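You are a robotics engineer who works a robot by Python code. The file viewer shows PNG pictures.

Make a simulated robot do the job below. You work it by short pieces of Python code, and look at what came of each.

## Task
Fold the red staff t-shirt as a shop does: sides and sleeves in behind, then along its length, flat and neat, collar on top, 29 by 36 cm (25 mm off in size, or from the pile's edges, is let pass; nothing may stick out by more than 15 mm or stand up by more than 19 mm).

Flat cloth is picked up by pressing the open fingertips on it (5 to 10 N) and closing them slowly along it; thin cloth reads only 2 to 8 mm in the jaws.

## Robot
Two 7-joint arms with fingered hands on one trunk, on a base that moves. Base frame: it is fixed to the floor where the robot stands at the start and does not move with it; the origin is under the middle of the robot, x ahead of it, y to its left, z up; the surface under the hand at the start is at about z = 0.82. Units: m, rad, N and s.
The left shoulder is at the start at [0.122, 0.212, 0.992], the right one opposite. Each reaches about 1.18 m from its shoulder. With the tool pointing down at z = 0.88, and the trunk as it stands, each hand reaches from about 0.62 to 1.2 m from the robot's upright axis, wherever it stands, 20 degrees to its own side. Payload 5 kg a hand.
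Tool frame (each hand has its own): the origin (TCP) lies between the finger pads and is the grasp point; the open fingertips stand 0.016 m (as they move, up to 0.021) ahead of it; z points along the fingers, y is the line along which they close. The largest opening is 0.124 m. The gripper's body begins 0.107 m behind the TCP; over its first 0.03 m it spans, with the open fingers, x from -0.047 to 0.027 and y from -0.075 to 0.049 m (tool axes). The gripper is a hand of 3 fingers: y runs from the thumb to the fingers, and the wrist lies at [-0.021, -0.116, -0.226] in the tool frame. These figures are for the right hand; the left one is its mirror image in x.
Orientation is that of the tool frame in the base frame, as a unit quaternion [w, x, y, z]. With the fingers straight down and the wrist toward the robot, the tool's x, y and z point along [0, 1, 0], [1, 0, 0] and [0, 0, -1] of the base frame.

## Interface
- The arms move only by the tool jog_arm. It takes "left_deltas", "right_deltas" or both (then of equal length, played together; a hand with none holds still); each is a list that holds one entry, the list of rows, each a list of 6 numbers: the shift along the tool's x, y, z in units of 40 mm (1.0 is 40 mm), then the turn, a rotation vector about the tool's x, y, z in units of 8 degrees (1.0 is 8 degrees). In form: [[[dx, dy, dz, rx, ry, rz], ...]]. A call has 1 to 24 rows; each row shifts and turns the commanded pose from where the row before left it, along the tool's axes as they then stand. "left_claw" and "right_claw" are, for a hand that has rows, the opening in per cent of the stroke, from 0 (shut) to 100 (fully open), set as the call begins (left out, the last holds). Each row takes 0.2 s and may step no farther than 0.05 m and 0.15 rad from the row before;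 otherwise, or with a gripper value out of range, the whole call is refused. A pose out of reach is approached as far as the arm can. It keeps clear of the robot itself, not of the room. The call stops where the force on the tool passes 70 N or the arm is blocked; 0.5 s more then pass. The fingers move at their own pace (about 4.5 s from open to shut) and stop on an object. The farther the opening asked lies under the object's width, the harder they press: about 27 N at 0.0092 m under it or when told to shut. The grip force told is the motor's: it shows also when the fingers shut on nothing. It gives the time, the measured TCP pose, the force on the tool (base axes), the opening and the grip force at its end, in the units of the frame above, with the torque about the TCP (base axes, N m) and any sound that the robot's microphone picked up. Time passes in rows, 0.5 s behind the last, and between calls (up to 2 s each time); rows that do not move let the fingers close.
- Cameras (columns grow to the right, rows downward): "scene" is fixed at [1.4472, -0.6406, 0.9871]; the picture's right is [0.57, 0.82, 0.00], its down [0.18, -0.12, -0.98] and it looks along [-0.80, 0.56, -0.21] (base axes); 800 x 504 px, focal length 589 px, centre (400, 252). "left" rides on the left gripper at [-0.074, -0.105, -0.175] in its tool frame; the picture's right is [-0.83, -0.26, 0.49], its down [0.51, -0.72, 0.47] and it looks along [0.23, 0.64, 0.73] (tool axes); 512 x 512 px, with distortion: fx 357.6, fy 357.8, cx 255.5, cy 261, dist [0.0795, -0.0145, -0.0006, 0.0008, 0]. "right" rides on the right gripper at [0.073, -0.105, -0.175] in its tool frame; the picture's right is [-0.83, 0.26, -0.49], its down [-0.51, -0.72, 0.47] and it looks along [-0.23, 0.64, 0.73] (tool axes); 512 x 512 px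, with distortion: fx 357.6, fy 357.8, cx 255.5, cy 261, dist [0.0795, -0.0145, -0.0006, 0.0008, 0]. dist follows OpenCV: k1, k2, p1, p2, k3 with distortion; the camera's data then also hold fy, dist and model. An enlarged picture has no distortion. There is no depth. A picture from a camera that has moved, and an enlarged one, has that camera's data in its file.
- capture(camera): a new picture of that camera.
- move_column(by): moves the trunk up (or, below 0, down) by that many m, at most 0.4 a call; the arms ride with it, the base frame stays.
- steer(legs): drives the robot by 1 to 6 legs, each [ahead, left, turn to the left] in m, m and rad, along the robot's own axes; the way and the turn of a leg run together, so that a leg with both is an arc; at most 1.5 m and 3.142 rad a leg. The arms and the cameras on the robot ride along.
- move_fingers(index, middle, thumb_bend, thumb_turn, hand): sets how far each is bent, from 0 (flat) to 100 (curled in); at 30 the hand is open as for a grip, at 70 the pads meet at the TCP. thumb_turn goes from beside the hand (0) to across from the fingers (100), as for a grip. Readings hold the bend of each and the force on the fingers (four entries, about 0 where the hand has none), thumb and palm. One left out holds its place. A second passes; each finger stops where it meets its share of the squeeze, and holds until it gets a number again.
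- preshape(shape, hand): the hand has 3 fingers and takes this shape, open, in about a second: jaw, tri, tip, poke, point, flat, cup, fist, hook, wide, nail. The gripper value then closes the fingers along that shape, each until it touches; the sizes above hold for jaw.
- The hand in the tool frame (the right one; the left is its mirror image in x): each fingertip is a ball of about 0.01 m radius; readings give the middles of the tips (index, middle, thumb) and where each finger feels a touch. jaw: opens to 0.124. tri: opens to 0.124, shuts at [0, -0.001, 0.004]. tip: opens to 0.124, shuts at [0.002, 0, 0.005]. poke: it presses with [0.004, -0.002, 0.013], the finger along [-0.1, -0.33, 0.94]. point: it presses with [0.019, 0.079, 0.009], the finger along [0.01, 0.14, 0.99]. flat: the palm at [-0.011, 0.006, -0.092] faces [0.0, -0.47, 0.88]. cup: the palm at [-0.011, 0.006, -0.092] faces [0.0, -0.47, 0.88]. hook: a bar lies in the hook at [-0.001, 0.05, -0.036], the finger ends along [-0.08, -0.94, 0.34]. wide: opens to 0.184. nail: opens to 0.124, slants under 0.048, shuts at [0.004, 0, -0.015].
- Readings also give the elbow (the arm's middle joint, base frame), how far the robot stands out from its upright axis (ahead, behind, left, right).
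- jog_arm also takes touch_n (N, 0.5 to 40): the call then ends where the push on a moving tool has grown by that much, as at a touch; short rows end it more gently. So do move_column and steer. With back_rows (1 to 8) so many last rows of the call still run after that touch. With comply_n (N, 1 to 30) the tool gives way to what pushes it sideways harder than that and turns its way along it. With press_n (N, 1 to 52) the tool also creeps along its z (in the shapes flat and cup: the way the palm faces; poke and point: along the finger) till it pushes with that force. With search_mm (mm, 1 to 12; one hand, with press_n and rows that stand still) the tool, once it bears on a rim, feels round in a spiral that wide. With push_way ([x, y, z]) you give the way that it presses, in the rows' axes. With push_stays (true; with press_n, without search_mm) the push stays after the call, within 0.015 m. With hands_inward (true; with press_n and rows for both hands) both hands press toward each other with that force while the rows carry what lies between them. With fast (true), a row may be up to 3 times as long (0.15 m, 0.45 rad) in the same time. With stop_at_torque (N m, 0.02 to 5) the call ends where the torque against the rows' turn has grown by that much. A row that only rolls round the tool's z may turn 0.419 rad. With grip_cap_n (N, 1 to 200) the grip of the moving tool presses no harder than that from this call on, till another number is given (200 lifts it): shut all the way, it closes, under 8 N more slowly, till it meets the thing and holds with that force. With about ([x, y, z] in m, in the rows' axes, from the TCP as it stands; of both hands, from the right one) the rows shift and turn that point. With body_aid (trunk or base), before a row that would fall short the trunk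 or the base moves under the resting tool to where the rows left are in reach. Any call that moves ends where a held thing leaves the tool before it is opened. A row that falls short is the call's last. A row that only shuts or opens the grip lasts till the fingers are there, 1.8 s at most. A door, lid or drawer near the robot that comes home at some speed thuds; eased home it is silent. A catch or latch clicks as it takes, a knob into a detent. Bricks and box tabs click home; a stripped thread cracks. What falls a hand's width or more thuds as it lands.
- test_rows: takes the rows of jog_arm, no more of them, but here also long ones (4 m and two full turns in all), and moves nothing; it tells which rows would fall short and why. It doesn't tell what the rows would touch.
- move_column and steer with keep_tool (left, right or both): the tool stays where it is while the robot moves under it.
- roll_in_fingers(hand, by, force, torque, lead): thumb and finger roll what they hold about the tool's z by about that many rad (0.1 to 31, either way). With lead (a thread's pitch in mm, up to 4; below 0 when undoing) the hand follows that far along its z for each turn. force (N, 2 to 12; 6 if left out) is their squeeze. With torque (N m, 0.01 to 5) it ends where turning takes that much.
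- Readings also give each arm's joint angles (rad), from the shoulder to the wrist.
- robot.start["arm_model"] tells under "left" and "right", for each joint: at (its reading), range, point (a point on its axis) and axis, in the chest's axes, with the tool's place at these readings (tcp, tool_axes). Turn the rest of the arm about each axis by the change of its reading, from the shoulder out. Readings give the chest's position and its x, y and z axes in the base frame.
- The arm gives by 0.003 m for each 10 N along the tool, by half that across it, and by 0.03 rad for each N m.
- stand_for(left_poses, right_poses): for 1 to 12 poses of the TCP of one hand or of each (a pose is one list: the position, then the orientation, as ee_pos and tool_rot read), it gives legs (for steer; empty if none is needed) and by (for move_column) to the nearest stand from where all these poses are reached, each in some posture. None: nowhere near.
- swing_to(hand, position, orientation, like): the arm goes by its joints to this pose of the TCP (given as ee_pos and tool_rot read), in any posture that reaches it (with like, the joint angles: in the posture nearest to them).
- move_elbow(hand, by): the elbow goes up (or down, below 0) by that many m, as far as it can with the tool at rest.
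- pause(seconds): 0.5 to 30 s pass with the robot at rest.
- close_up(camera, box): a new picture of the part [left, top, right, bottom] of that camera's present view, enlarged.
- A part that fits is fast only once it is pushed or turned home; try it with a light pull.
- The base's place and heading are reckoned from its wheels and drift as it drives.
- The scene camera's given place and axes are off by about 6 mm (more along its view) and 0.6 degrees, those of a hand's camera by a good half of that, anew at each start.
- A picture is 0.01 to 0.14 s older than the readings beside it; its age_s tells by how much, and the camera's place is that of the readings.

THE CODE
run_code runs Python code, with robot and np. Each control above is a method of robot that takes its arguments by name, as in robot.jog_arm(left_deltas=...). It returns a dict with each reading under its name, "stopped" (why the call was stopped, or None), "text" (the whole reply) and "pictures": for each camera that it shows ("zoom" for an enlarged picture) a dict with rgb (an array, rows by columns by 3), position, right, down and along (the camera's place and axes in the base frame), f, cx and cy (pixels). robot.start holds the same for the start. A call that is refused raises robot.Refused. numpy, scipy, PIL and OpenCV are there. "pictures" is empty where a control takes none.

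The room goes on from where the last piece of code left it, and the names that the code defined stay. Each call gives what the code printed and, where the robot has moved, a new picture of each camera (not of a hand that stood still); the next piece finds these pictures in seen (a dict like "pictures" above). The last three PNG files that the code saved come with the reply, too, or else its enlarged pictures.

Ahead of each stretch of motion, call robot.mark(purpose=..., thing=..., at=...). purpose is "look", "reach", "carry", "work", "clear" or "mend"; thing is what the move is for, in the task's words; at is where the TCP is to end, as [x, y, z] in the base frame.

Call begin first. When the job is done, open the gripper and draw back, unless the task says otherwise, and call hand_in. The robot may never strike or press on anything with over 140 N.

Request:
begin()

```text
The code runs in /workdir/runs/start0.
clock: 0.0
left_ee_pos: [0.8057, 0.1282, 0.9708]
left_tool_rot: [-0.001, 0.706, 0.708, 0.001]
left_contact_force: [0.0, 0.0, 0.0]
left_wrist_torque: [0.0, 0.0, 0.0]
left_width: 0.1235
left_gripper_force: 0.1
left_shape: jaw
left_bend: [30.0, 30.0, 30.0, 97.0]
left_finger forces: [0.0, 0.0, 0.1, 0.0, 0.0, 0.0]
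left_fingertips: [[-0.0096, 0.0702, 0.0034], [0.0164, 0.0709, 0.0049], [-0.0004, -0.0725, 0.0013]]
left_joint angles: [1.948, 0.485, -0.625, 1.866, 0.782, -2.014, 0.771]
left_elbow: [0.5399, 0.4162, 0.8771]
right_ee_pos: [0.6107, -0.3421, 0.9391]
right_tool_rot: [-0.002, 0.707, 0.708, -0.004]
right_contact_force: [0.0, 0.0, 0.0]
right_wrist_torque: [0.0, 0.0, 0.0]
right_width: 0.1239
right_gripper_force: 0.1
right_shape: jaw
right_bend: [30.0, 30.0, 30.0, 97.0]
right_finger forces: [0.1, 0.1, 0.0, 0.1, 0.1, 0.1]
right_fingertips: [[0.0095, 0.071, 0.0042], [-0.0158, 0.0718, 0.0044], [-0.0004, -0.0726, 0.0026]]
right_joint angles: [0.782, 2.176, 0.089, 2.307, 1.621, -0.833, 0.922]
right_elbow: [0.1391, -0.603, 1.2688]
trunk travel left (down, up): [-0.184, 0.379]
robot x, y, heading: [0.0018, -0.0007, 0.001]
stands out: [0.9, 0.3, 0.51, 0.7]
chest position: [0.1072, 0.0002, 1.0054]
chest axes: [[0.7562, 0.0, -0.6543], [0.0, 1.0, 0.0], [0.6543, 0.0, 0.7562]]
at 0 s; pictures: scene, right, left
```

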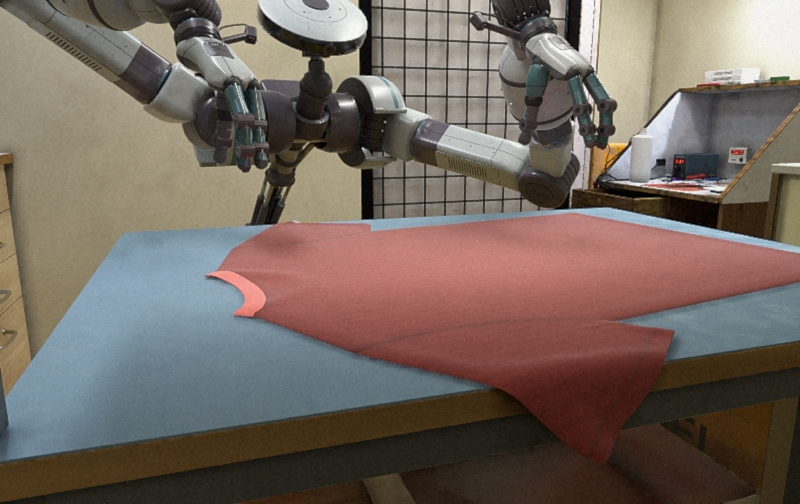

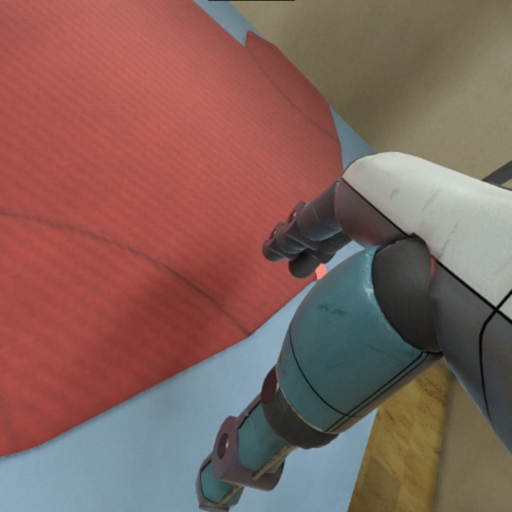

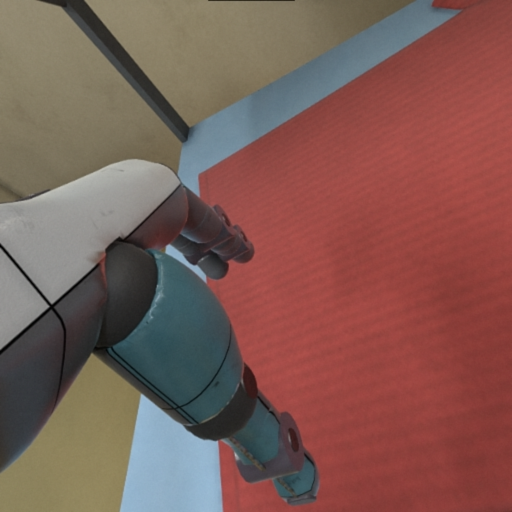

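```python
import numpy as np, cv2
from PIL import Image
print(robot.start.keys())
for k,v in robot.start['pictures'].items():
    print(k,{a:(b if a!='rgb' else b.shape) for a,b in v.items()})
print(robot.start['arm_model'])
S=robot.start['pictures']
Image.fromarray(S['scene']['rgb']).resize((1600,1008),Image.LANCZOS).save('scene0.png')
```

```text
dict_keys(['stopped', 'text', 'clock', 'left_ee_pos', 'left_tool_rot', 'left_contact_force', 'left_wrist_torque', 'left_width', 'left_gripper_force', 'left_shape', 'left_bend', 'left_finger forces', 'left_fingertips', 'left_joint angles', 'left_elbow', 'right_ee_pos', 'right_tool_rot', 'right_contact_force', 'right_wrist_torque', 'right_width', 'right_gripper_force', 'right_shape', 'right_bend', 'right_finger forces', 'right_fingertips', 'right_joint angles', 'right_elbow', 'trunk travel left (down, up)', 'robot x, y, heading', 'stands out', 'chest position', 'chest axes', 'pictures', 'arm_model'])
scene {'position': array([ 1.4472, -0.6406,  0.9871]), 'right': array([0.5739, 0.8189, 0.    ]), 'down': array([ 0.1757, -0.1231, -0.9767]), 'along': array([-0.7998,  0.5606, -0.2145]), 'f': 589.1, 'cx': 400.0, 'cy': 252.0, 'age_s': 0.109, 'rgb': (504, 800, 3)}
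right {'position': array([ 0.5058, -0.2682,  1.1148]), 'right': array([ 0.2675, -0.8292,  0.4908]), 'down': array([-0.7244, -0.509 , -0.465 ]), 'along': array([ 0.6354, -0.2311, -0.7368]), 'f': 357.6, 'cx': 255.5, 'cy': 261.0, 'fy': 357.8, 'dist': array([ 0.0795, -0.0145, -0.0006,  0.0008,  0.    ]), 'model': 'radial', 'age_s': 0.096, 'rgb': (512, 512, 3)}
left {'position': array([0.7007, 0.0543, 1.1447]), 'right': array([-0.2599, -0.8291, -0.495 ]), 'down': array([-0.7224,  0.5071, -0.4701]), 'along': array([ 0.6408,  0.2355, -0.7308]), 'f': 357.6, 'cx': 255.5, 'cy': 261.0, 'fy': 357.8, 'dist': array([ 0.0795, -0.0145, -0.0006,  0.0008,  0.    ]), 'model': 'radial', 'age_s': 0.12, 'rgb': (512, 512, 3)}
{'left': {'at': [1.94726, 0.48573, -0.62553, 1.86506, 0.78226, -2.01359, 0.77074], 'range': [[-1.15192, 2.96706], [-0.40143, 2.56563], [-2.56563, 2.56563], [0.03491, 2.51327], [-2.86234, 2.86234], [-2.00713, 2.00713], [-3.00197, 3.00197]], 'point': [[0.02, 0.1279, 0.0], [0.02, 0.2117, 0.0], [0.138, 0.2787, 0.0467], [0.4119, 0.4165, 0.1862], [0.4, 0.338, 0.3085], [0.3158, 0.1485, 0.5257], [0.3696, 0.1487, 0.5142]], 'axis': [[0.0, -1.0, 0.0], [-0.3677, 0.0, 0.93], [-0.8224, -0.4669, -0.3251], [0.5672, -0.7169, -0.4053], [0.2805, 0.6309, -0.7234], [-0.1435, -0.7176, -0.6815], [-0.9777, -0.0038, 0.2099]], 'slides': [False, False, False, False, False, False, False], 'tcp': [0.551, 0.1281, 0.431], 'tool_axes': [[-0.0038, 1.0, 0.0004], [0.756, 0.0026, 0.6545], [0.6545, 0.0028, -0.756]]}, 'right': {'at': [0.78278, 2.1759, 0.08954, 2.3075, 1.62071, -0.83217, 0.92136], 'range': [[-1.15192, 2.96706], [-0.40143, 2.56563], [-2.56563, 2.56563], [0.03491, 2.51327], [-2.86234, 2.86234], [-2.00713, 2.00713], [-3.00197, 3.00197]], 'point': [[0.02, -0.128, 0.0], [0.02, -0.2117, 0.0], [-0.0376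, -0.3298, 0.0579], [-0.1484, -0.6033, 0.2201], [-0.0367, -0.5406, 0.2897], [0.1897, -0.3634, 0.3761], [0.2434, -0.3633, 0.3641]], 'axis': [[0.0, -1.0, 0.0], [-0.709, 0.0, -0.7052], [-0.4012, -0.8224, 0.4034], [-0.641, 0.5666, 0.5177], [0.7542, 0.5902, 0.2879], [0.1743, -0.6025, 0.7788], [0.9759, 0.0002, -0.2182]], 'slides': [False, False, False, False, False, False, False], 'tcp': [0.424, -0.3421, 0.2794], 'tool_axes': [[-0.0008, 1.0, -0.0026], [0.7616, 0.0023, 0.6481], [0.6481, -0.0015, -0.7616]]}}
at 0 s; pictures: scene0.png
```

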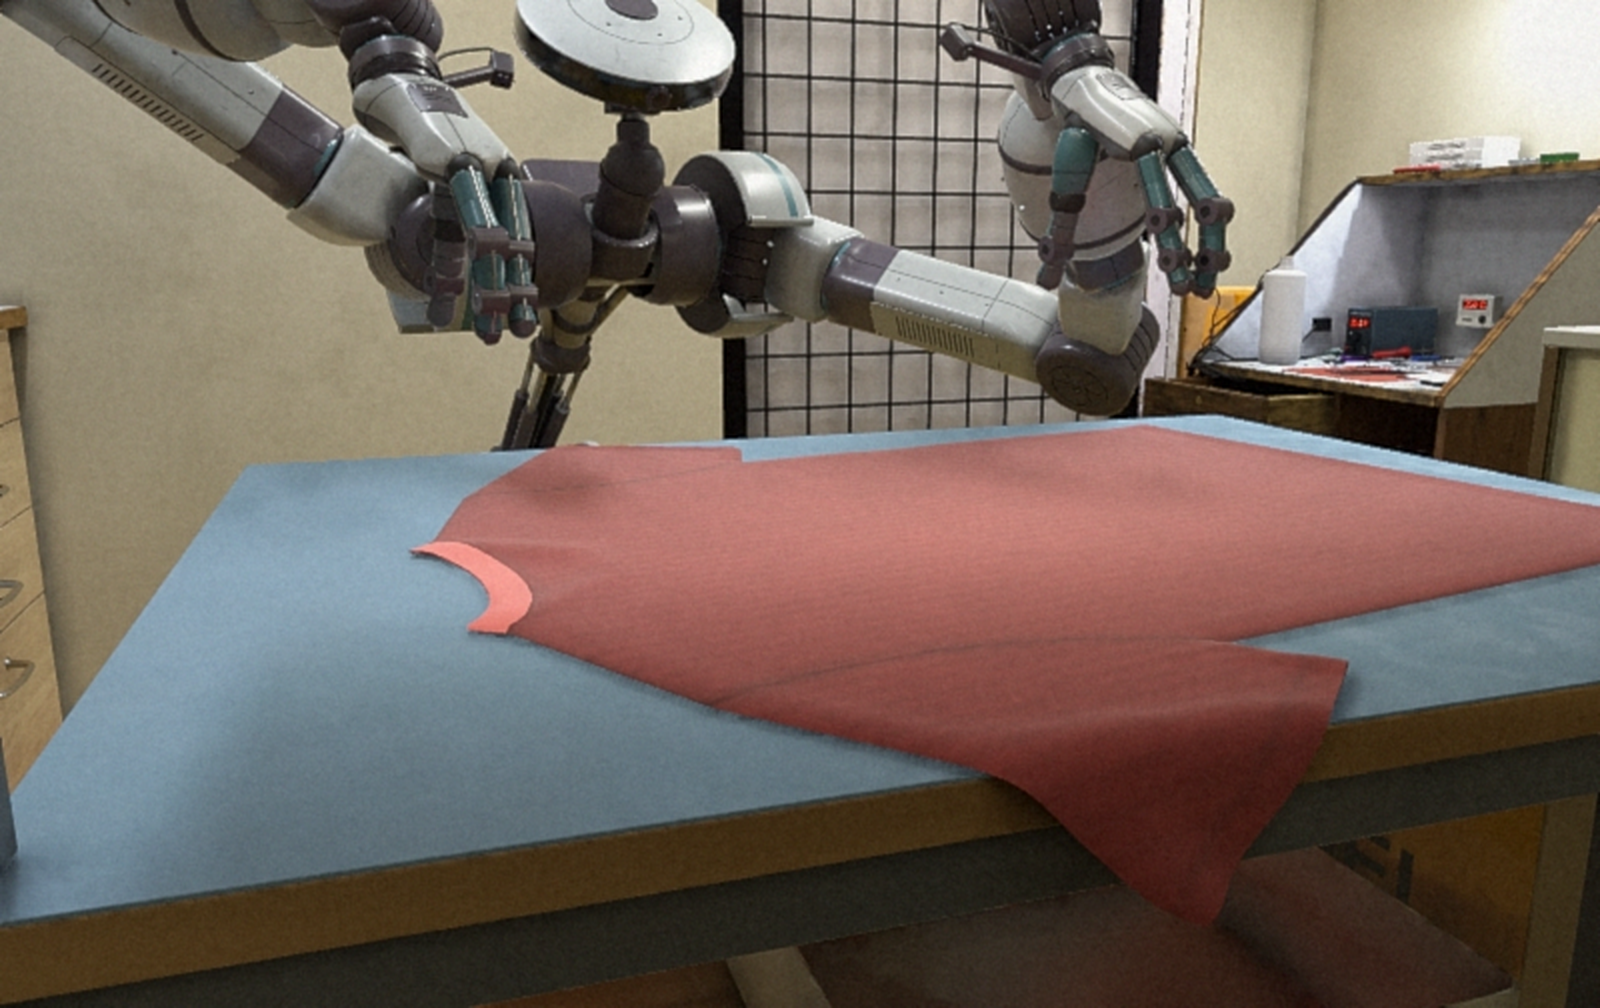

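```python
def proj(p,P):
    P=np.asarray(P,float); d=P-p['position']
    x=d@p['right'];y=d@p['down'];z=d@p['along']
    z=np.where(z>1e-3,z,np.nan)
    x=x/z;y=y/z
    if 'dist' in p and p['dist'] is not None:
        k1,k2,p1,p2,k3=p['dist'];r2=x*x+y*y
        r2c=np.where(r2<2.5,r2,np.nan)
        s=1+k1*r2c+k2*r2c**2+k3*r2c**3
        x,y=x*s+2*p1*x*y+p2*(r2+2*x*x),y*s+p1*(r2+2*y*y)+2*p2*x*y
    return np.stack([p['cx']+p['f']*x,p['cy']+p.get('fy',p['f'])*y],-1)
def ray(p,u,v):
    if 'dist' in p and p['dist'] is not None:
        K=np.array([[p['f'],0,p['cx']],[0,p.get('fy',p['f']),p['cy']],[0,0,1]])
        x,y=cv2.undistortPoints(np.array([[[u,v]]],float),K,np.array(p['dist']))[0,0]
    else: x,y=(u-p['cx'])/p['f'],(v-p['cy'])/p['f']
    d=x*p['right']+y*p['down']+p['along'];return d/np.linalg.norm(d)
def hit(p,u,v,z=0.82):
    d=ray(p,u,v);return p['position']+d*(z-p['position'][2])/d[2]
def top(p,z=0.82,xr=(0.3,1.4),yr=(-0.75,0.6),s=800,grid=True):
    xs=np.arange(xr[1],xr[0],-1/s);ys=np.arange(yr[1],yr[0],-1/s)
    X,Y=np.meshgrid(xs,ys,indexing='ij')
    uv=np.nan_to_num(proj(p,np.stack([X,Y,np.full_like(X,z)],-1)),nan=-100).astype(np.float32)
    im=cv2.remap(np.ascontiguousarray(p['rgb']),uv[...,0],uv[...,1],cv2.INTER_CUBIC)
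    if grid:
        o=im.copy()
        for x in np.arange(np.ceil(xr[0]*10)/10,xr[1],0.1):
            r=int(round((xr[1]-x)*s));cv2.line(o,(0,r),(im.shape[1],r),(255,255,0),1);cv2.putText(im,'%.1f'%x,(2,r-2),0,0.45,(255,255,255),1);cv2.putText(o,'%.1f'%x,(2,r-2),0,0.45,(255,255,255),1)
        for y in np.arange(np.ceil(yr[0]*10)/10,yr[1],0.1):
            c=int(round((yr[1]-y)*s));cv2.line(o,(c,0),(c,im.shape[0]),(255,255,0),1);cv2.putText(im,'%.1f'%y,(c+2,12),0,0.45,(255,255,255),1);cv2.putText(o,'%.1f'%y,(c+2,12),0,0.45,(255,255,255),1)
        im=cv2.addWeighted(im,0.7,o,0.3,0)
    return im
def save(im,n): Image.fromarray(im).save(n)
for k in S: save(top(S[k]),'top_%s.png'%k)
```

```text
at 0 s; pictures: top_scene.png, top_right.png, top_left.png
```

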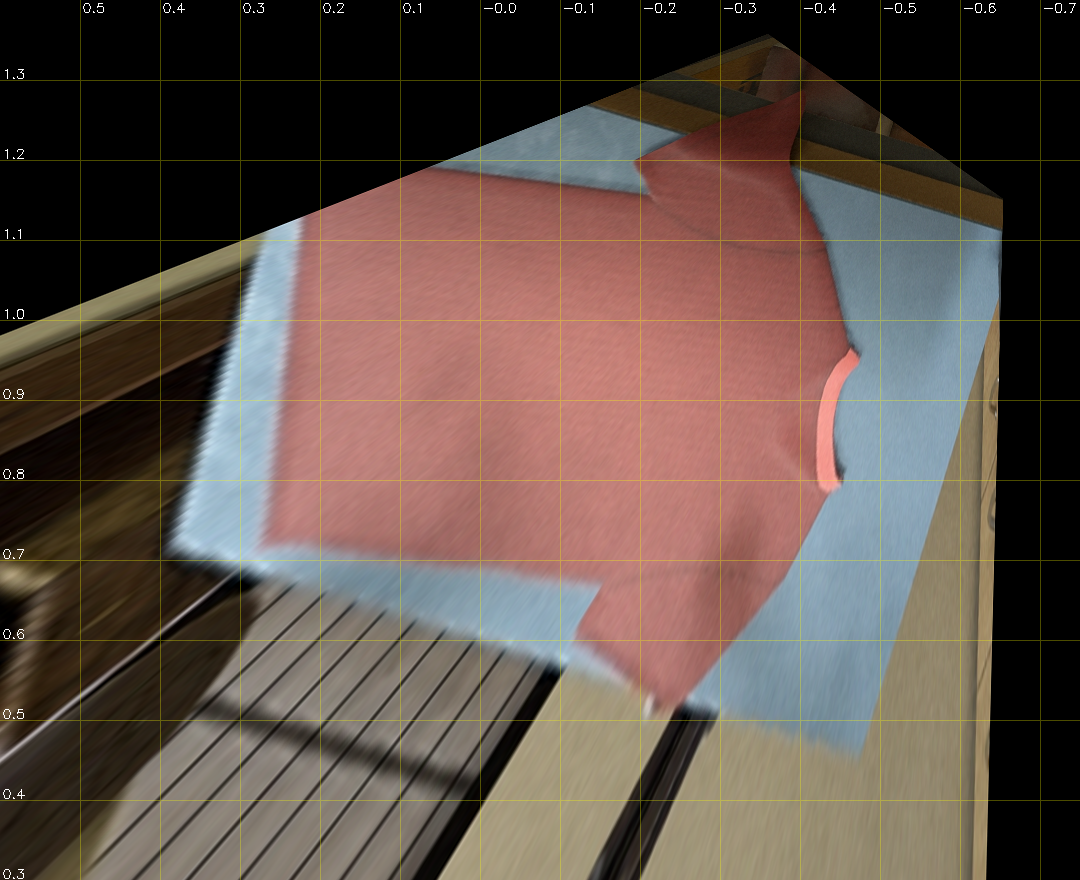

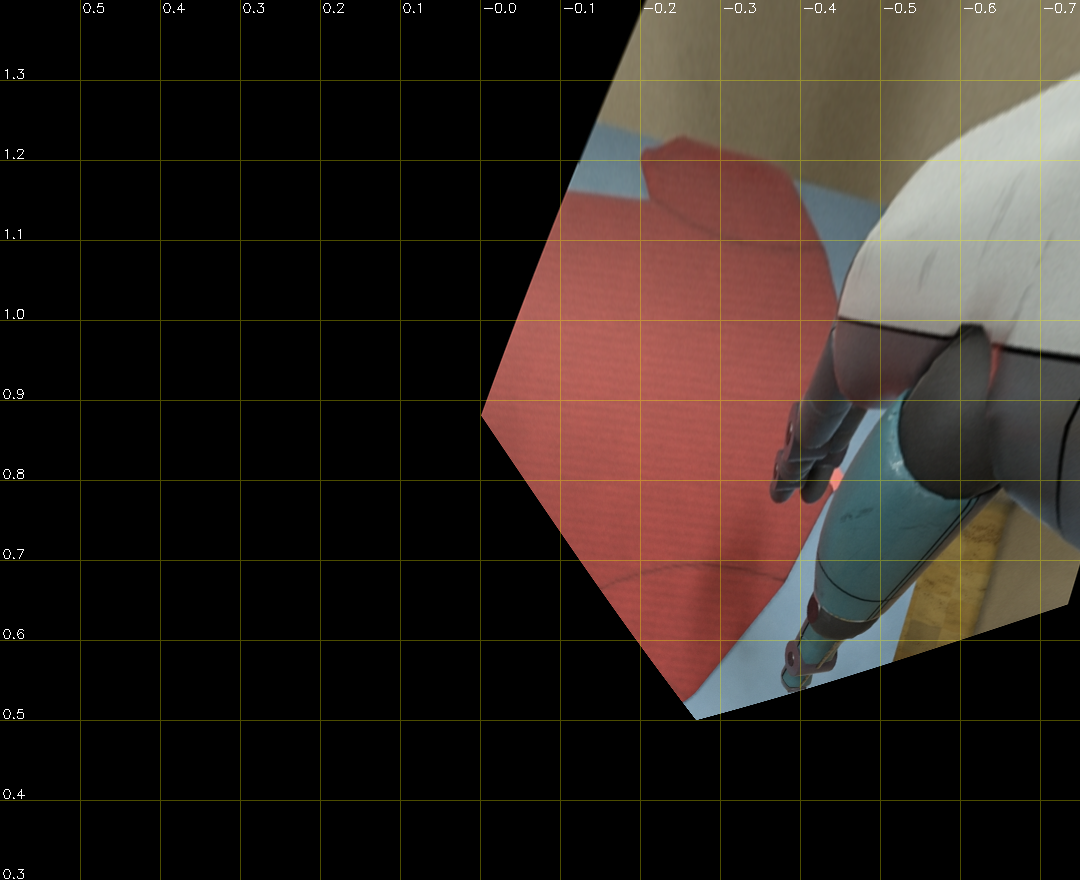

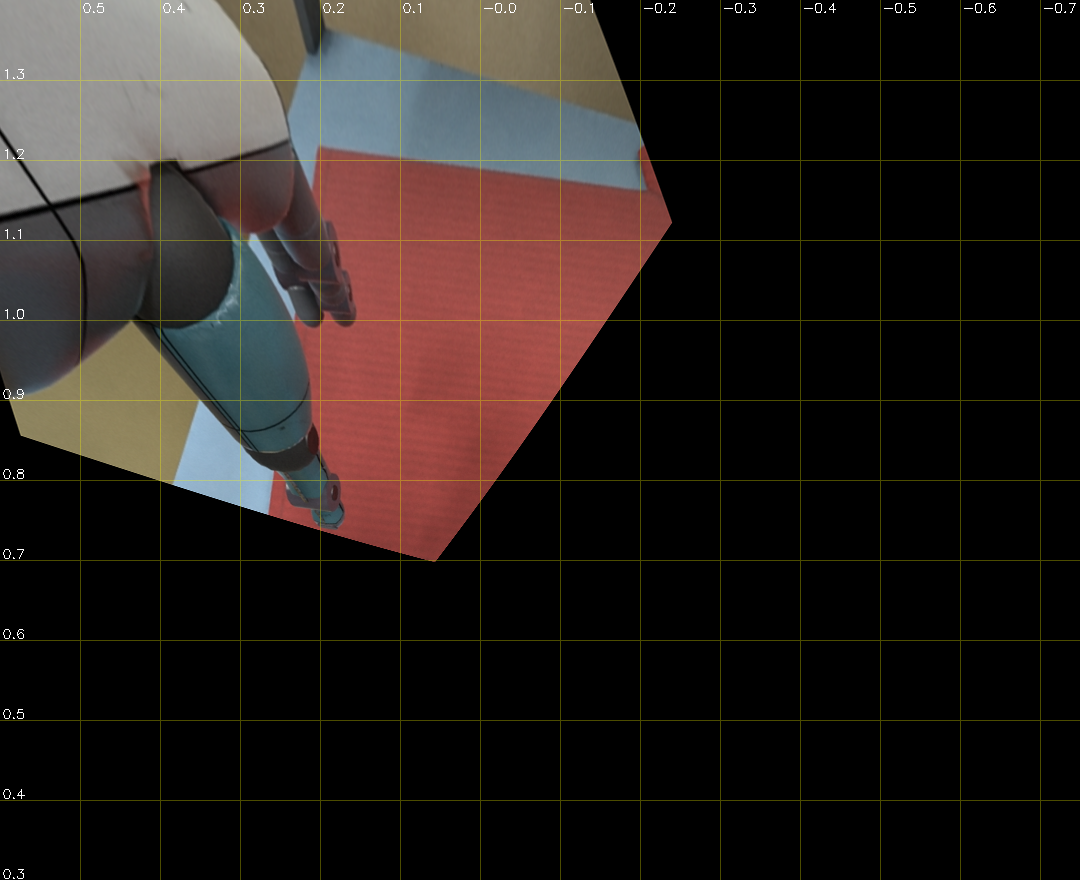

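```python
z1=robot.close_up(camera='scene',box=[180,240,320,340])
z2=robot.close_up(camera='scene',box=[230,200,400,280])
z3=robot.close_up(camera='scene',box=[440,290,720,480])
print(z1['text'])
```

```text
5.04 times; it has an f, cx and cy of its own
at 0 s; pictures: 002_zoom.png, 003_zoom.png, 004_zoom.png
```

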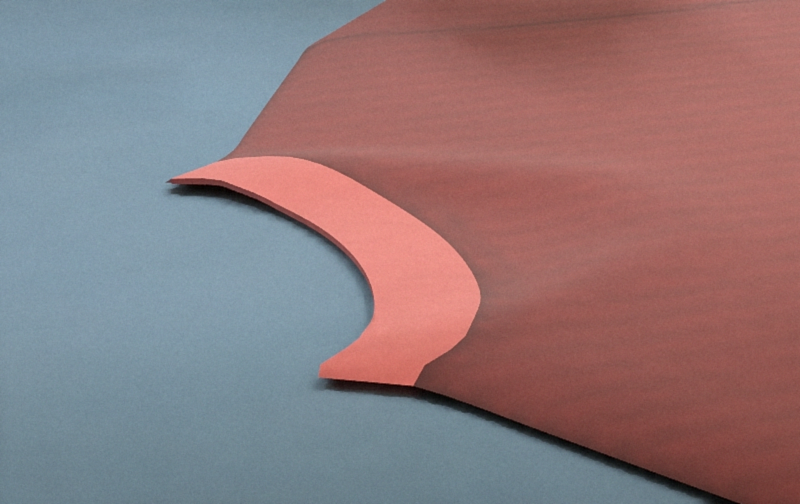

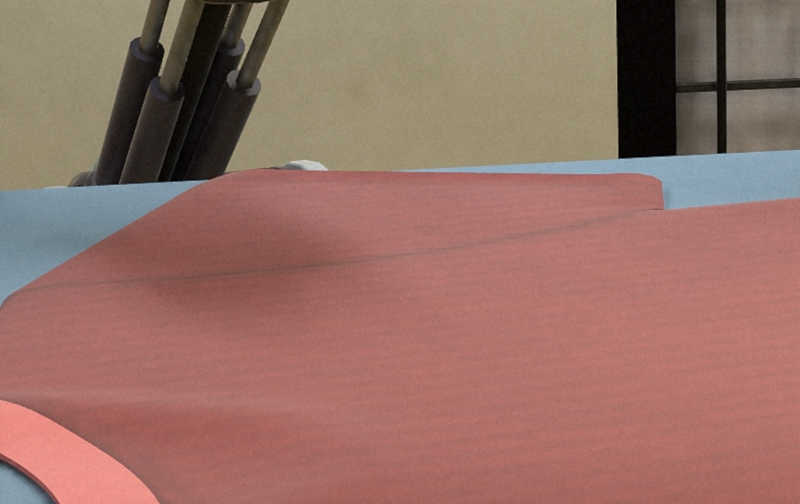

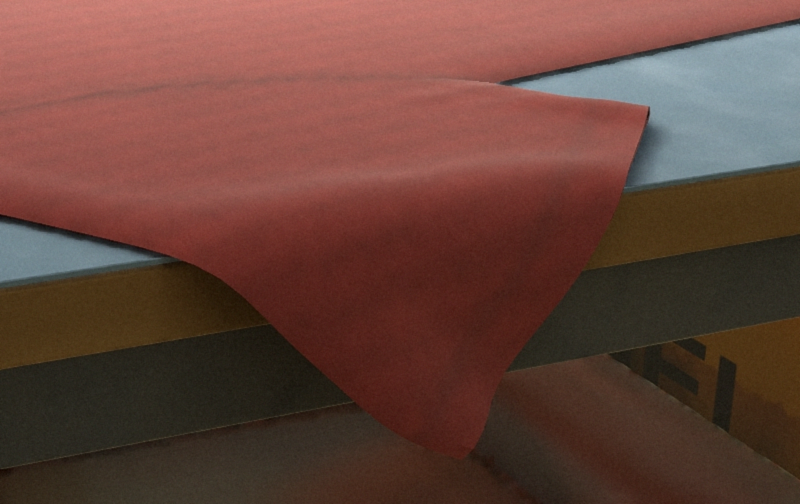

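```python
from scipy.spatial.transform import Rotation as Rot, Slerp
def zoom(cam,box):
    return robot.close_up(camera=cam,box=box)['pictures']['zoom']
za=zoom('right',[0,330,180,510])
zb=zoom('left',[150,110,280,240])
zc=zoom('scene',[520,190,660,250])
def q2R(q): return Rot.from_quat([q[1],q[2],q[3],q[0]]).as_matrix()
def R2q(R):
    x,y,z,w=Rot.from_matrix(R).as_quat();return [w,x,y,z]
R0=np.array([[0,1,0],[1,0,0],[0,0,-1.]]).T
def Rz(a): return Rot.from_euler('z',a,degrees=True).as_matrix()
def tool(yaw,tilt=0,roll=0):
    # tilt>0: fingers point ahead (away from wrist), wrist lower
    return Rz(yaw)@Rot.from_euler('y',-tilt,degrees=True).as_matrix()@Rot.from_euler('x',roll,degrees=True).as_matrix()@R0
def pose(p,R): return list(map(float,p))+list(map(float,R2q(R)))
y0=-7.4
L=[pose([0.75,0.245,0.835],tool(y0)),pose([0.64,0.26,0.85],tool(y0)),pose([0.80,0.24,0.84],tool(y0,-35))]
Rr=[pose([0.55,-0.235,0.835],tool(y0)),pose([0.44,-0.22,0.85],tool(y0)),pose([0.88,-0.28,0.84],tool(y0,-35))]
print(robot.stand_for(left_poses=L,right_poses=Rr)['text'])
L2=[pose([1.08,0.2,0.835],tool(y0))];R2=[pose([1.17,-0.32,0.835],tool(y0))]
print(robot.stand_for(left_poses=L2,right_poses=R2)['text'])
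print(robot.stand_for(left_poses=L+L2,right_poses=Rr+R2)['text'])
print(robot.stand_for(left_poses=L[:1],right_poses=Rr[:1])['text'])
```

```text
legs: [[0.15, 0.3, 0.0], [0.0, 0.0, 0.262]]
by: 0.0
legs: [[0.225, 0.0, 0.0]]
by: 0.0
legs: [[0.45, 0.375, 0.0]]
by: 0.3
legs: [[-0.075, 0.0, 0.0]]
by: 0.0
at 0 s; pictures: scene, 005_zoom.png, 006_zoom.png, 007_zoom.png
```

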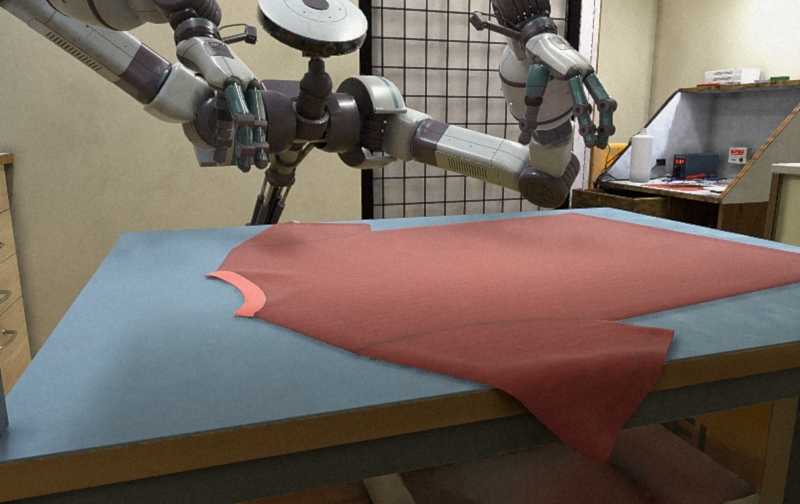

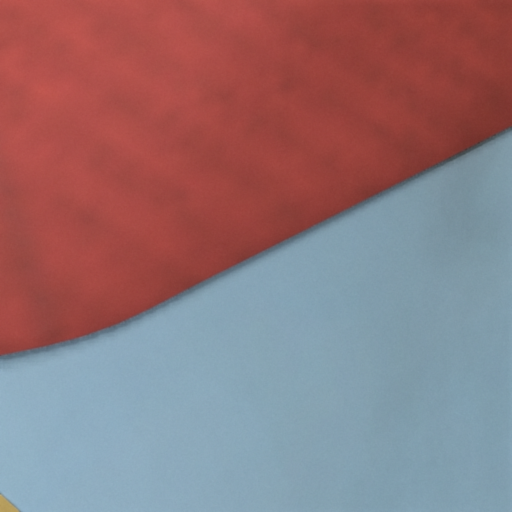

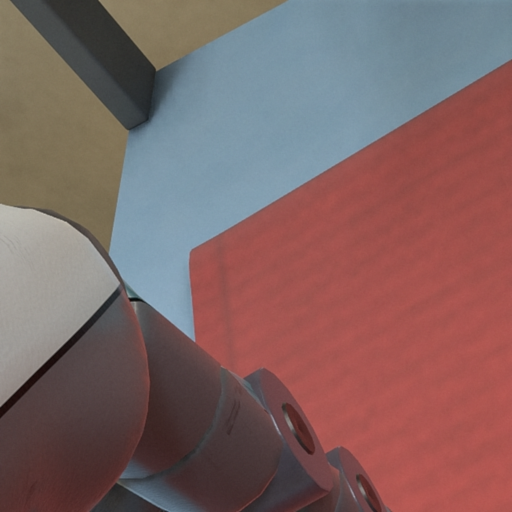

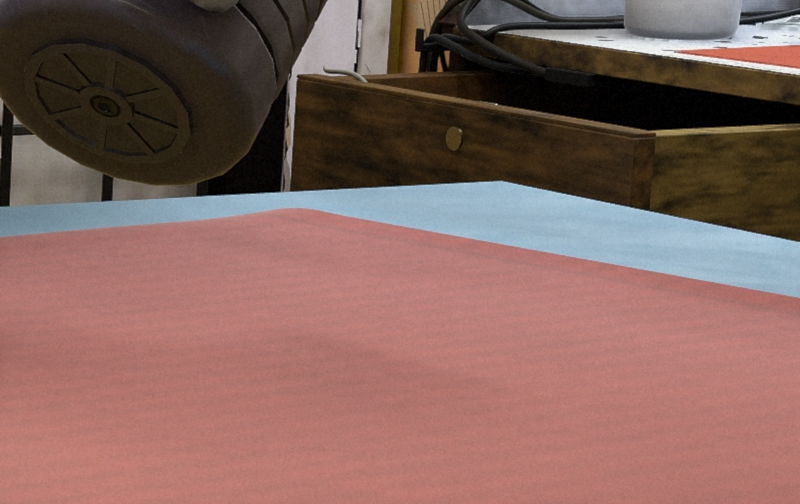

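```python
AM=robot.start['arm_model']
st=robot.start
def chestT(r):
    C=np.array(r['chest axes']).T;return C,np.array(r['chest position'])
def fk(h,q,full=False):
    m=AM[h];R=np.eye(3);t=np.zeros(3);pts=[];axs=[]
    for i in range(7):
        a=np.array(m['axis'][i]);a=a/np.linalg.norm(a);p=np.array(m['point'][i])
        pts.append(R@p+t);axs.append(R@a)
        Ri=Rot.from_rotvec(a*(q[i]-m['at'][i])).as_matrix()
        t=t+R@(p-Ri@p);R=R@Ri
    P=R@np.array(m['tcp'])+t;Rt=R@np.array(m['tool_axes']).T
    return (P,Rt,np.array(pts),np.array(axs)) if full else (P,Rt)
C,c=chestT(st)
for h in ['left','right']:
    P,Rt,pts,axs=fk(h,st[h+'_joint angles'],True)
    print(h,(C@P+c).round(3));print((pts@C.T+c).round(3))
    print(np.linalg.norm(pts[3]-pts[1]),np.linalg.norm(pts[5]-pts[3]),np.linalg.norm(P-pts[5]))
    print('wrist in tool',(Rt.T@(pts[5]-P)).round(3),(Rt.T@(pts[6]-P)).round(3),(Rt.T@axs[6]).round(3),(Rt.T@axs[5]).round(3))
def ik(h,P,R,q0,C,c,it=60,bias=None):
    rg=np.array(AM[h]['range']);q=np.array(q0,float)
    Pc=C.T@(np.array(P)-c);Rc=C.T@R
    for i in range(it):
        p,Rt,pts,axs=fk(h,q,True)
        e=np.r_[Pc-p,0.3*Rot.from_matrix(Rc@Rt.T).as_rotvec()]
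        if np.linalg.norm(e)<2e-4: break
        J=np.r_[np.cross(axs,p-pts).T,0.3*axs.T]
        for _ in range(3):
            dq=J.T@np.linalg.solve(J@J.T+1e-4*np.eye(6),e)
            bad=((q<=rg[:,0]+1e-6)&(dq<0))|((q>=rg[:,1]-1e-6)&(dq>0))
            if not bad.any():break
            J[:,bad]=0
        dq*=min(1,0.3/max(1e-9,np.abs(dq).max()))
        q=np.clip(q+dq,rg[:,0],rg[:,1])
    return q,np.linalg.norm(e),C@fk(h,q,True)[2][3]+c
rng=np.random.default_rng(0)
def sols(h,P,R,C,c,n=25):
    rg=np.array(AM[h]['range']);out=[]
    for i in range(n):
        q,e,el=ik(h,P,R,rng.uniform(rg[:,0],rg[:,1]),C,c)
        if e<1e-3: out.append((np.min(np.minimum(q-rg[:,0],rg[:,1]-q)),q,el))
    return sorted(out,key=lambda t:-t[0])
for h,P,R in [('left',[0.75,0.245,0.835],tool(y0)),('left',[0.8,0.245,0.835],tool(y0,-35)),('right',[0.55,-0.235,0.835],tool(y0)),('right',[0.88,-0.28,0.835],tool(y0,-35))]:
    print(h,P)
    for s in sols(h,P,R,C,c,40)[:5]: print('  ',round(s[0],2),s[1].round(2),s[2].round(2))
```

```text
left [0.806 0.128 0.972]
[[0.122 0.128 0.992]
 [0.122 0.212 0.992]
 [0.242 0.279 0.95 ]
 [0.541 0.416 0.877]
 [0.611 0.338 0.977]
 [0.689 0.148 1.197]
 [0.723 0.149 1.153]]
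0.4797906741995308 0.44307952016017366 0.25436841539111144
wrist in tool [ 0.021 -0.116 -0.225] [ 0.021 -0.083 -0.182] [-0.    -0.602 -0.799] [-0.717 -0.557  0.419]
right [ 0.611 -0.342  0.939]
[[ 0.122 -0.128  0.992]
 [ 0.122 -0.212  0.992]
 [ 0.117 -0.33   1.074]
 [ 0.139 -0.603  1.269]
 [ 0.269 -0.54   1.248]
 [ 0.497 -0.363  1.165]
 [ 0.53  -0.363  1.121]]
0.4797427758168125 0.44294426297870076 0.25436406016471896
wrist in tool [-0.021 -0.116 -0.225] [-0.021 -0.083 -0.182] [-0.     0.602  0.799] [-0.604  0.636 -0.48 ]
left [0.75, 0.245, 0.835]
   0.42 [ 1.82  1.   -0.84  2.09 -2.1   1.52 -2.37] [0.38 0.6  0.89]
   0.42 [-0.24  2.09  0.98  2.09  1.26 -0.99  1.02] [0.35 0.61 1.13]
   0.42 [ 1.91  1.04 -0.96  2.09 -2.07  1.47 -2.34] [0.38 0.61 0.91]
   0.41 [ 1.72  0.94 -0.7   2.09  1.   -1.6   0.72] [0.39 0.59 0.85]
   0.41 [ 2.56  1.11 -1.74  2.09  1.2  -1.16  0.95] [0.36 0.63 1.05]
left [0.8, 0.245, 0.835]
   0.3 [ 2.66  0.75 -1.95  1.5   1.84 -1.45  0.56] [0.47 0.51 1.12]
   0.3 [ 2.33  0.78 -1.44  1.5   1.57 -1.7   0.59] [0.49 0.52 1.01]
   0.25 [ 2.72  0.73 -2.04  1.5   1.89 -1.4   0.54] [0.47 0.51 1.14]
   0.2 [ 2.76  0.71 -2.12  1.5  -1.21  1.36 -2.61] [0.47 0.5  1.15]
   0.17 [ 2.79  0.7  -2.17  1.5  -1.18  1.33 -2.62] [0.47 0.5  1.16]
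right [0.55, -0.235, 0.835]
right [0.88, -0.28, 0.835]
   0.4 [ 2.57  0.67 -1.87  1.2  -1.34  1.51 -2.52] [ 0.51 -0.48  1.09]
   0.31 [ 2.66  0.64 -2.05  1.2   1.92 -1.43  0.6 ] [ 0.5  -0.47  1.12]
   0.3 [ 2.33  0.69 -1.43  1.2  -1.62  1.71 -2.5 ] [ 0.51 -0.49  1.01]
   0.2 [ 2.76  0.58 -2.27  1.2  -1.06  1.33 -2.59] [ 0.5  -0.45  1.16]
   0.16 [ 2.81  0.55 -2.38  1.2   2.17 -1.28  0.52] [ 0.5  -0.44  1.18]
at 0 s; pictures: none, as the robot has not moved
```

```python
za=zoom('left',[0,0,200,200])
zb=zoom('right',[340,0,512,200])
zc=zoom('scene',[0,120,260,460])
p=S['left']
b=hit(p,186,138);print('post foot',b)
for uv in [(70,3),(40,1),(120,65)]:
    d=ray(p,*uv);t=np.linalg.norm(b[:2]-p['position'][:2])/np.linalg.norm(d[:2]);print(uv,p['position']+t*d)
p=S['right']
for uv in [(485,182),(510,165)]:
    d=ray(p,*uv);t=np.linalg.norm(np.array([1.1,-0.65])-p['position'][:2])/np.linalg.norm(d[:2]);print(uv,p['position']+t*d)
```

```text
post foot [1.33926237 0.20615398 0.82      ]
(70, 3) [1.33964413 0.20453957 1.06235119]
(40, 1) [1.33272925 0.23138913 1.08391487]
(120, 65) [1.33864261 0.20873693 0.97445529]
(485, 182) [ 1.0934931  -0.65994187  0.91031534]
(510, 165) [ 1.09425695 -0.65879353  0.95016048]
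at 0 s; pictures: 013_zoom.png, 014_zoom.png, 015_zoom.png
```

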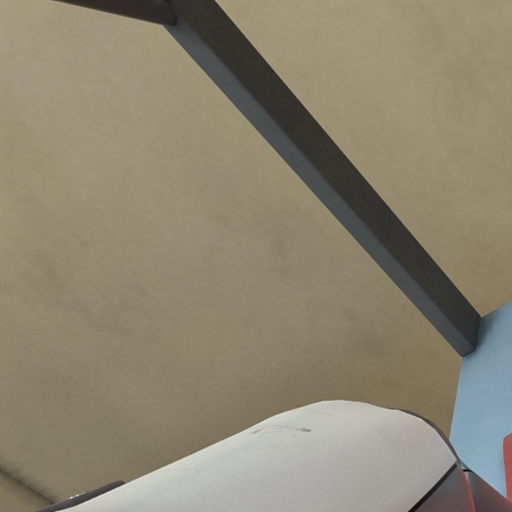

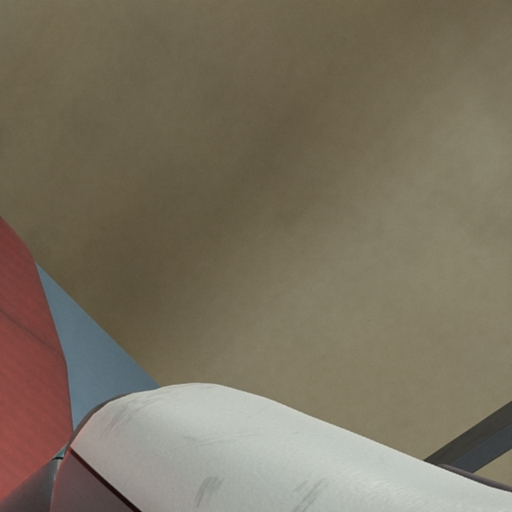

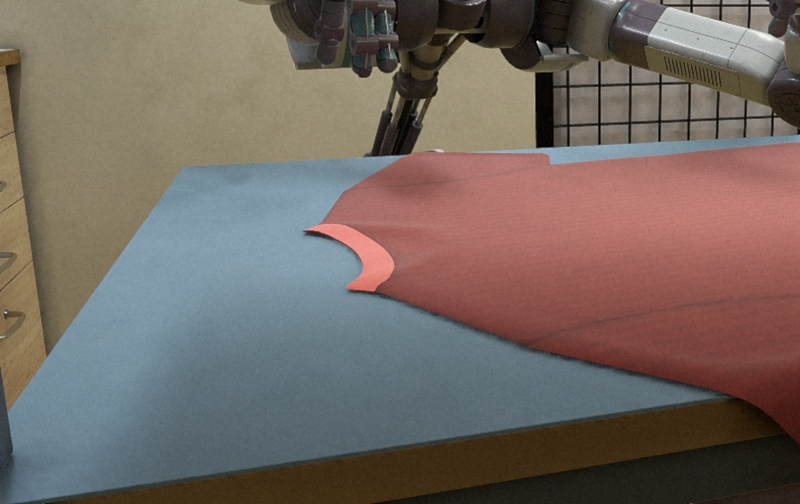

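```python
p=za;n=np.array([-0.28,-0.96,0]);
for uv in [(172,14),(110,2)]:
    d=ray(p,*uv);t=((b-p['position'])@n)/(d@n);print(uv,p['position']+t*d)
robot.mark(purpose='reach',thing='red staff t-shirt',at=[0.61,-0.34,1.24])
r=robot.move_column(by=0.3)
print(r['text'])
```

```text
(172, 14) [1.3332051  0.20792068 1.06722576]
(110, 2) [1.2974825  0.21833977 1.09072912]
clock: 4.3
left_ee_pos: [0.8059, 0.1275, 1.269]
left_tool_rot: [0.0, 0.707, 0.707, 0.001]
left_contact_force: [0.0, 0.1, 0.3]
left_wrist_torque: [-0.01, 0.01, 0.01]
left_width: 0.1235
left_gripper_force: 0.2
left_shape: jaw
left_bend: [30.0, 30.0, 30.0, 97.0]
left_finger forces: [0.1, 0.0, 0.0, 0.0, 0.1, 0.0]
left_fingertips: [[-0.0096, 0.0702, 0.0034], [0.0164, 0.0709, 0.0049], [-0.0004, -0.0725, 0.0013]]
left_joint angles: [1.588, 0.368, -0.541, 1.684, 0.62, -1.969, 0.595]
left_elbow: [0.4911, 0.367, 1.1638]
right_ee_pos: [0.6112, -0.3423, 1.2373]
right_tool_rot: [-0.003, 0.706, 0.708, -0.004]
right_contact_force: [0.0, -0.2, -0.2]
right_wrist_torque: [0.04, 0.0, 0.02]
right_width: 0.1239
right_gripper_force: 0.2
right_shape: jaw
right_bend: [30.0, 30.0, 30.0, 97.0]
right_finger forces: [0.0, 0.1, 0.0, 0.0, 0.0, 0.0]
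right_fingertips: [[0.0095, 0.071, 0.0042], [-0.0158, 0.0718, 0.0044], [-0.0004, -0.0726, 0.0026]]
right_joint angles: [0.202, 2.154, 0.29, 2.166, 1.59, -0.859, 0.906]
right_elbow: [0.1381, -0.606, 1.5572]
trunk travel left (down, up): [-0.484, 0.079]
robot x, y, heading: [0.0019, -0.0007, 0.001]
stands out: [0.9, 0.26, 0.46, 0.7]
chest position: [0.0383, -0.0003, 1.3026]
chest axes: [[0.9287, 0.0001, -0.3709], [-0.0001, 1.0, 0.0002], [0.3709, -0.0001, 0.9287]]
at 4 s; pictures: scene, right, left
```

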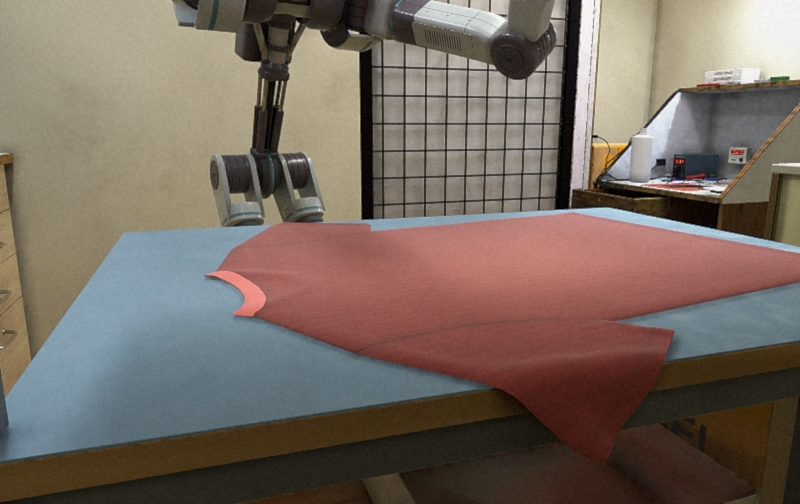

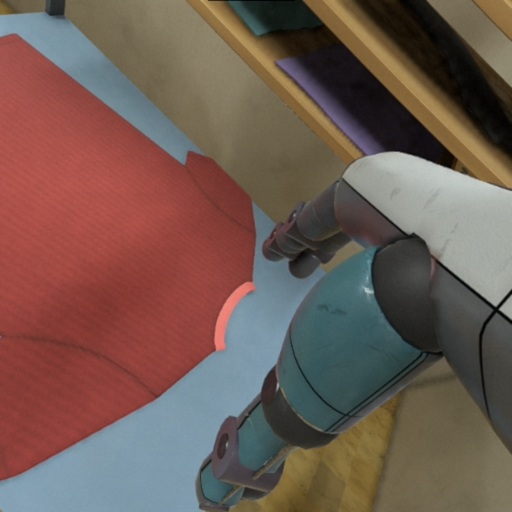

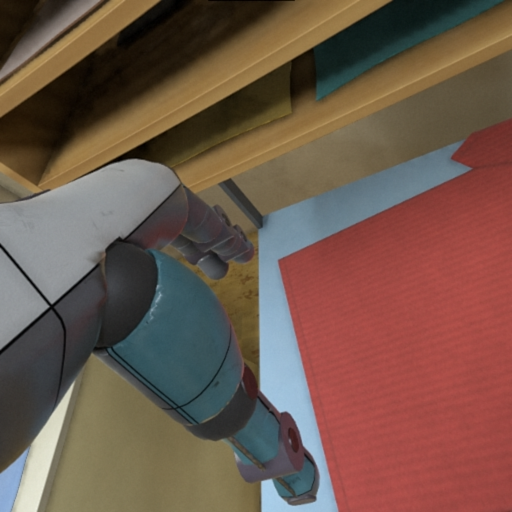

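```python
S1=dict(seen)
for k in ['left','right']: save(top(S1[k]),'top_%s.png'%k)
def plane(p,a,b):
    n=np.cross(ray(p,*a),ray(p,*b));n/=np.linalg.norm(n);return n,n@p['position']
def line2(A,B,ys):
    for y in ys:
        M=np.array([A[0],B[0],[0,1,0]]);print(np.linalg.solve(M,[A[1],B[1],y]).round(3))
both=np.concatenate([cv2.resize(S1[k]['rgb'][:256],None,fx=3,fy=3,interpolation=cv2.INTER_CUBIC) for k in ['left','right']],0)
save(both,'both.png')
line2(plane(S1['left'],(197,192),(511,48)),plane(S1['right'],(188,0),(348,166)),[0.3,0,-0.3])
line2(plane(S1['left'],(140,163),(392,1)),plane(S1['right'],(305,0),(478,180)),[0.3,0,-0.3])
```

```text
[1.073 0.3   1.218]
[0.983 0.    1.217]
[ 0.892 -0.3    1.217]
[0.951 0.3   1.335]
[0.954 0.    1.306]
[ 0.957 -0.3    1.277]
at 4 s; pictures: top_left.png, top_right.png, both.png
```

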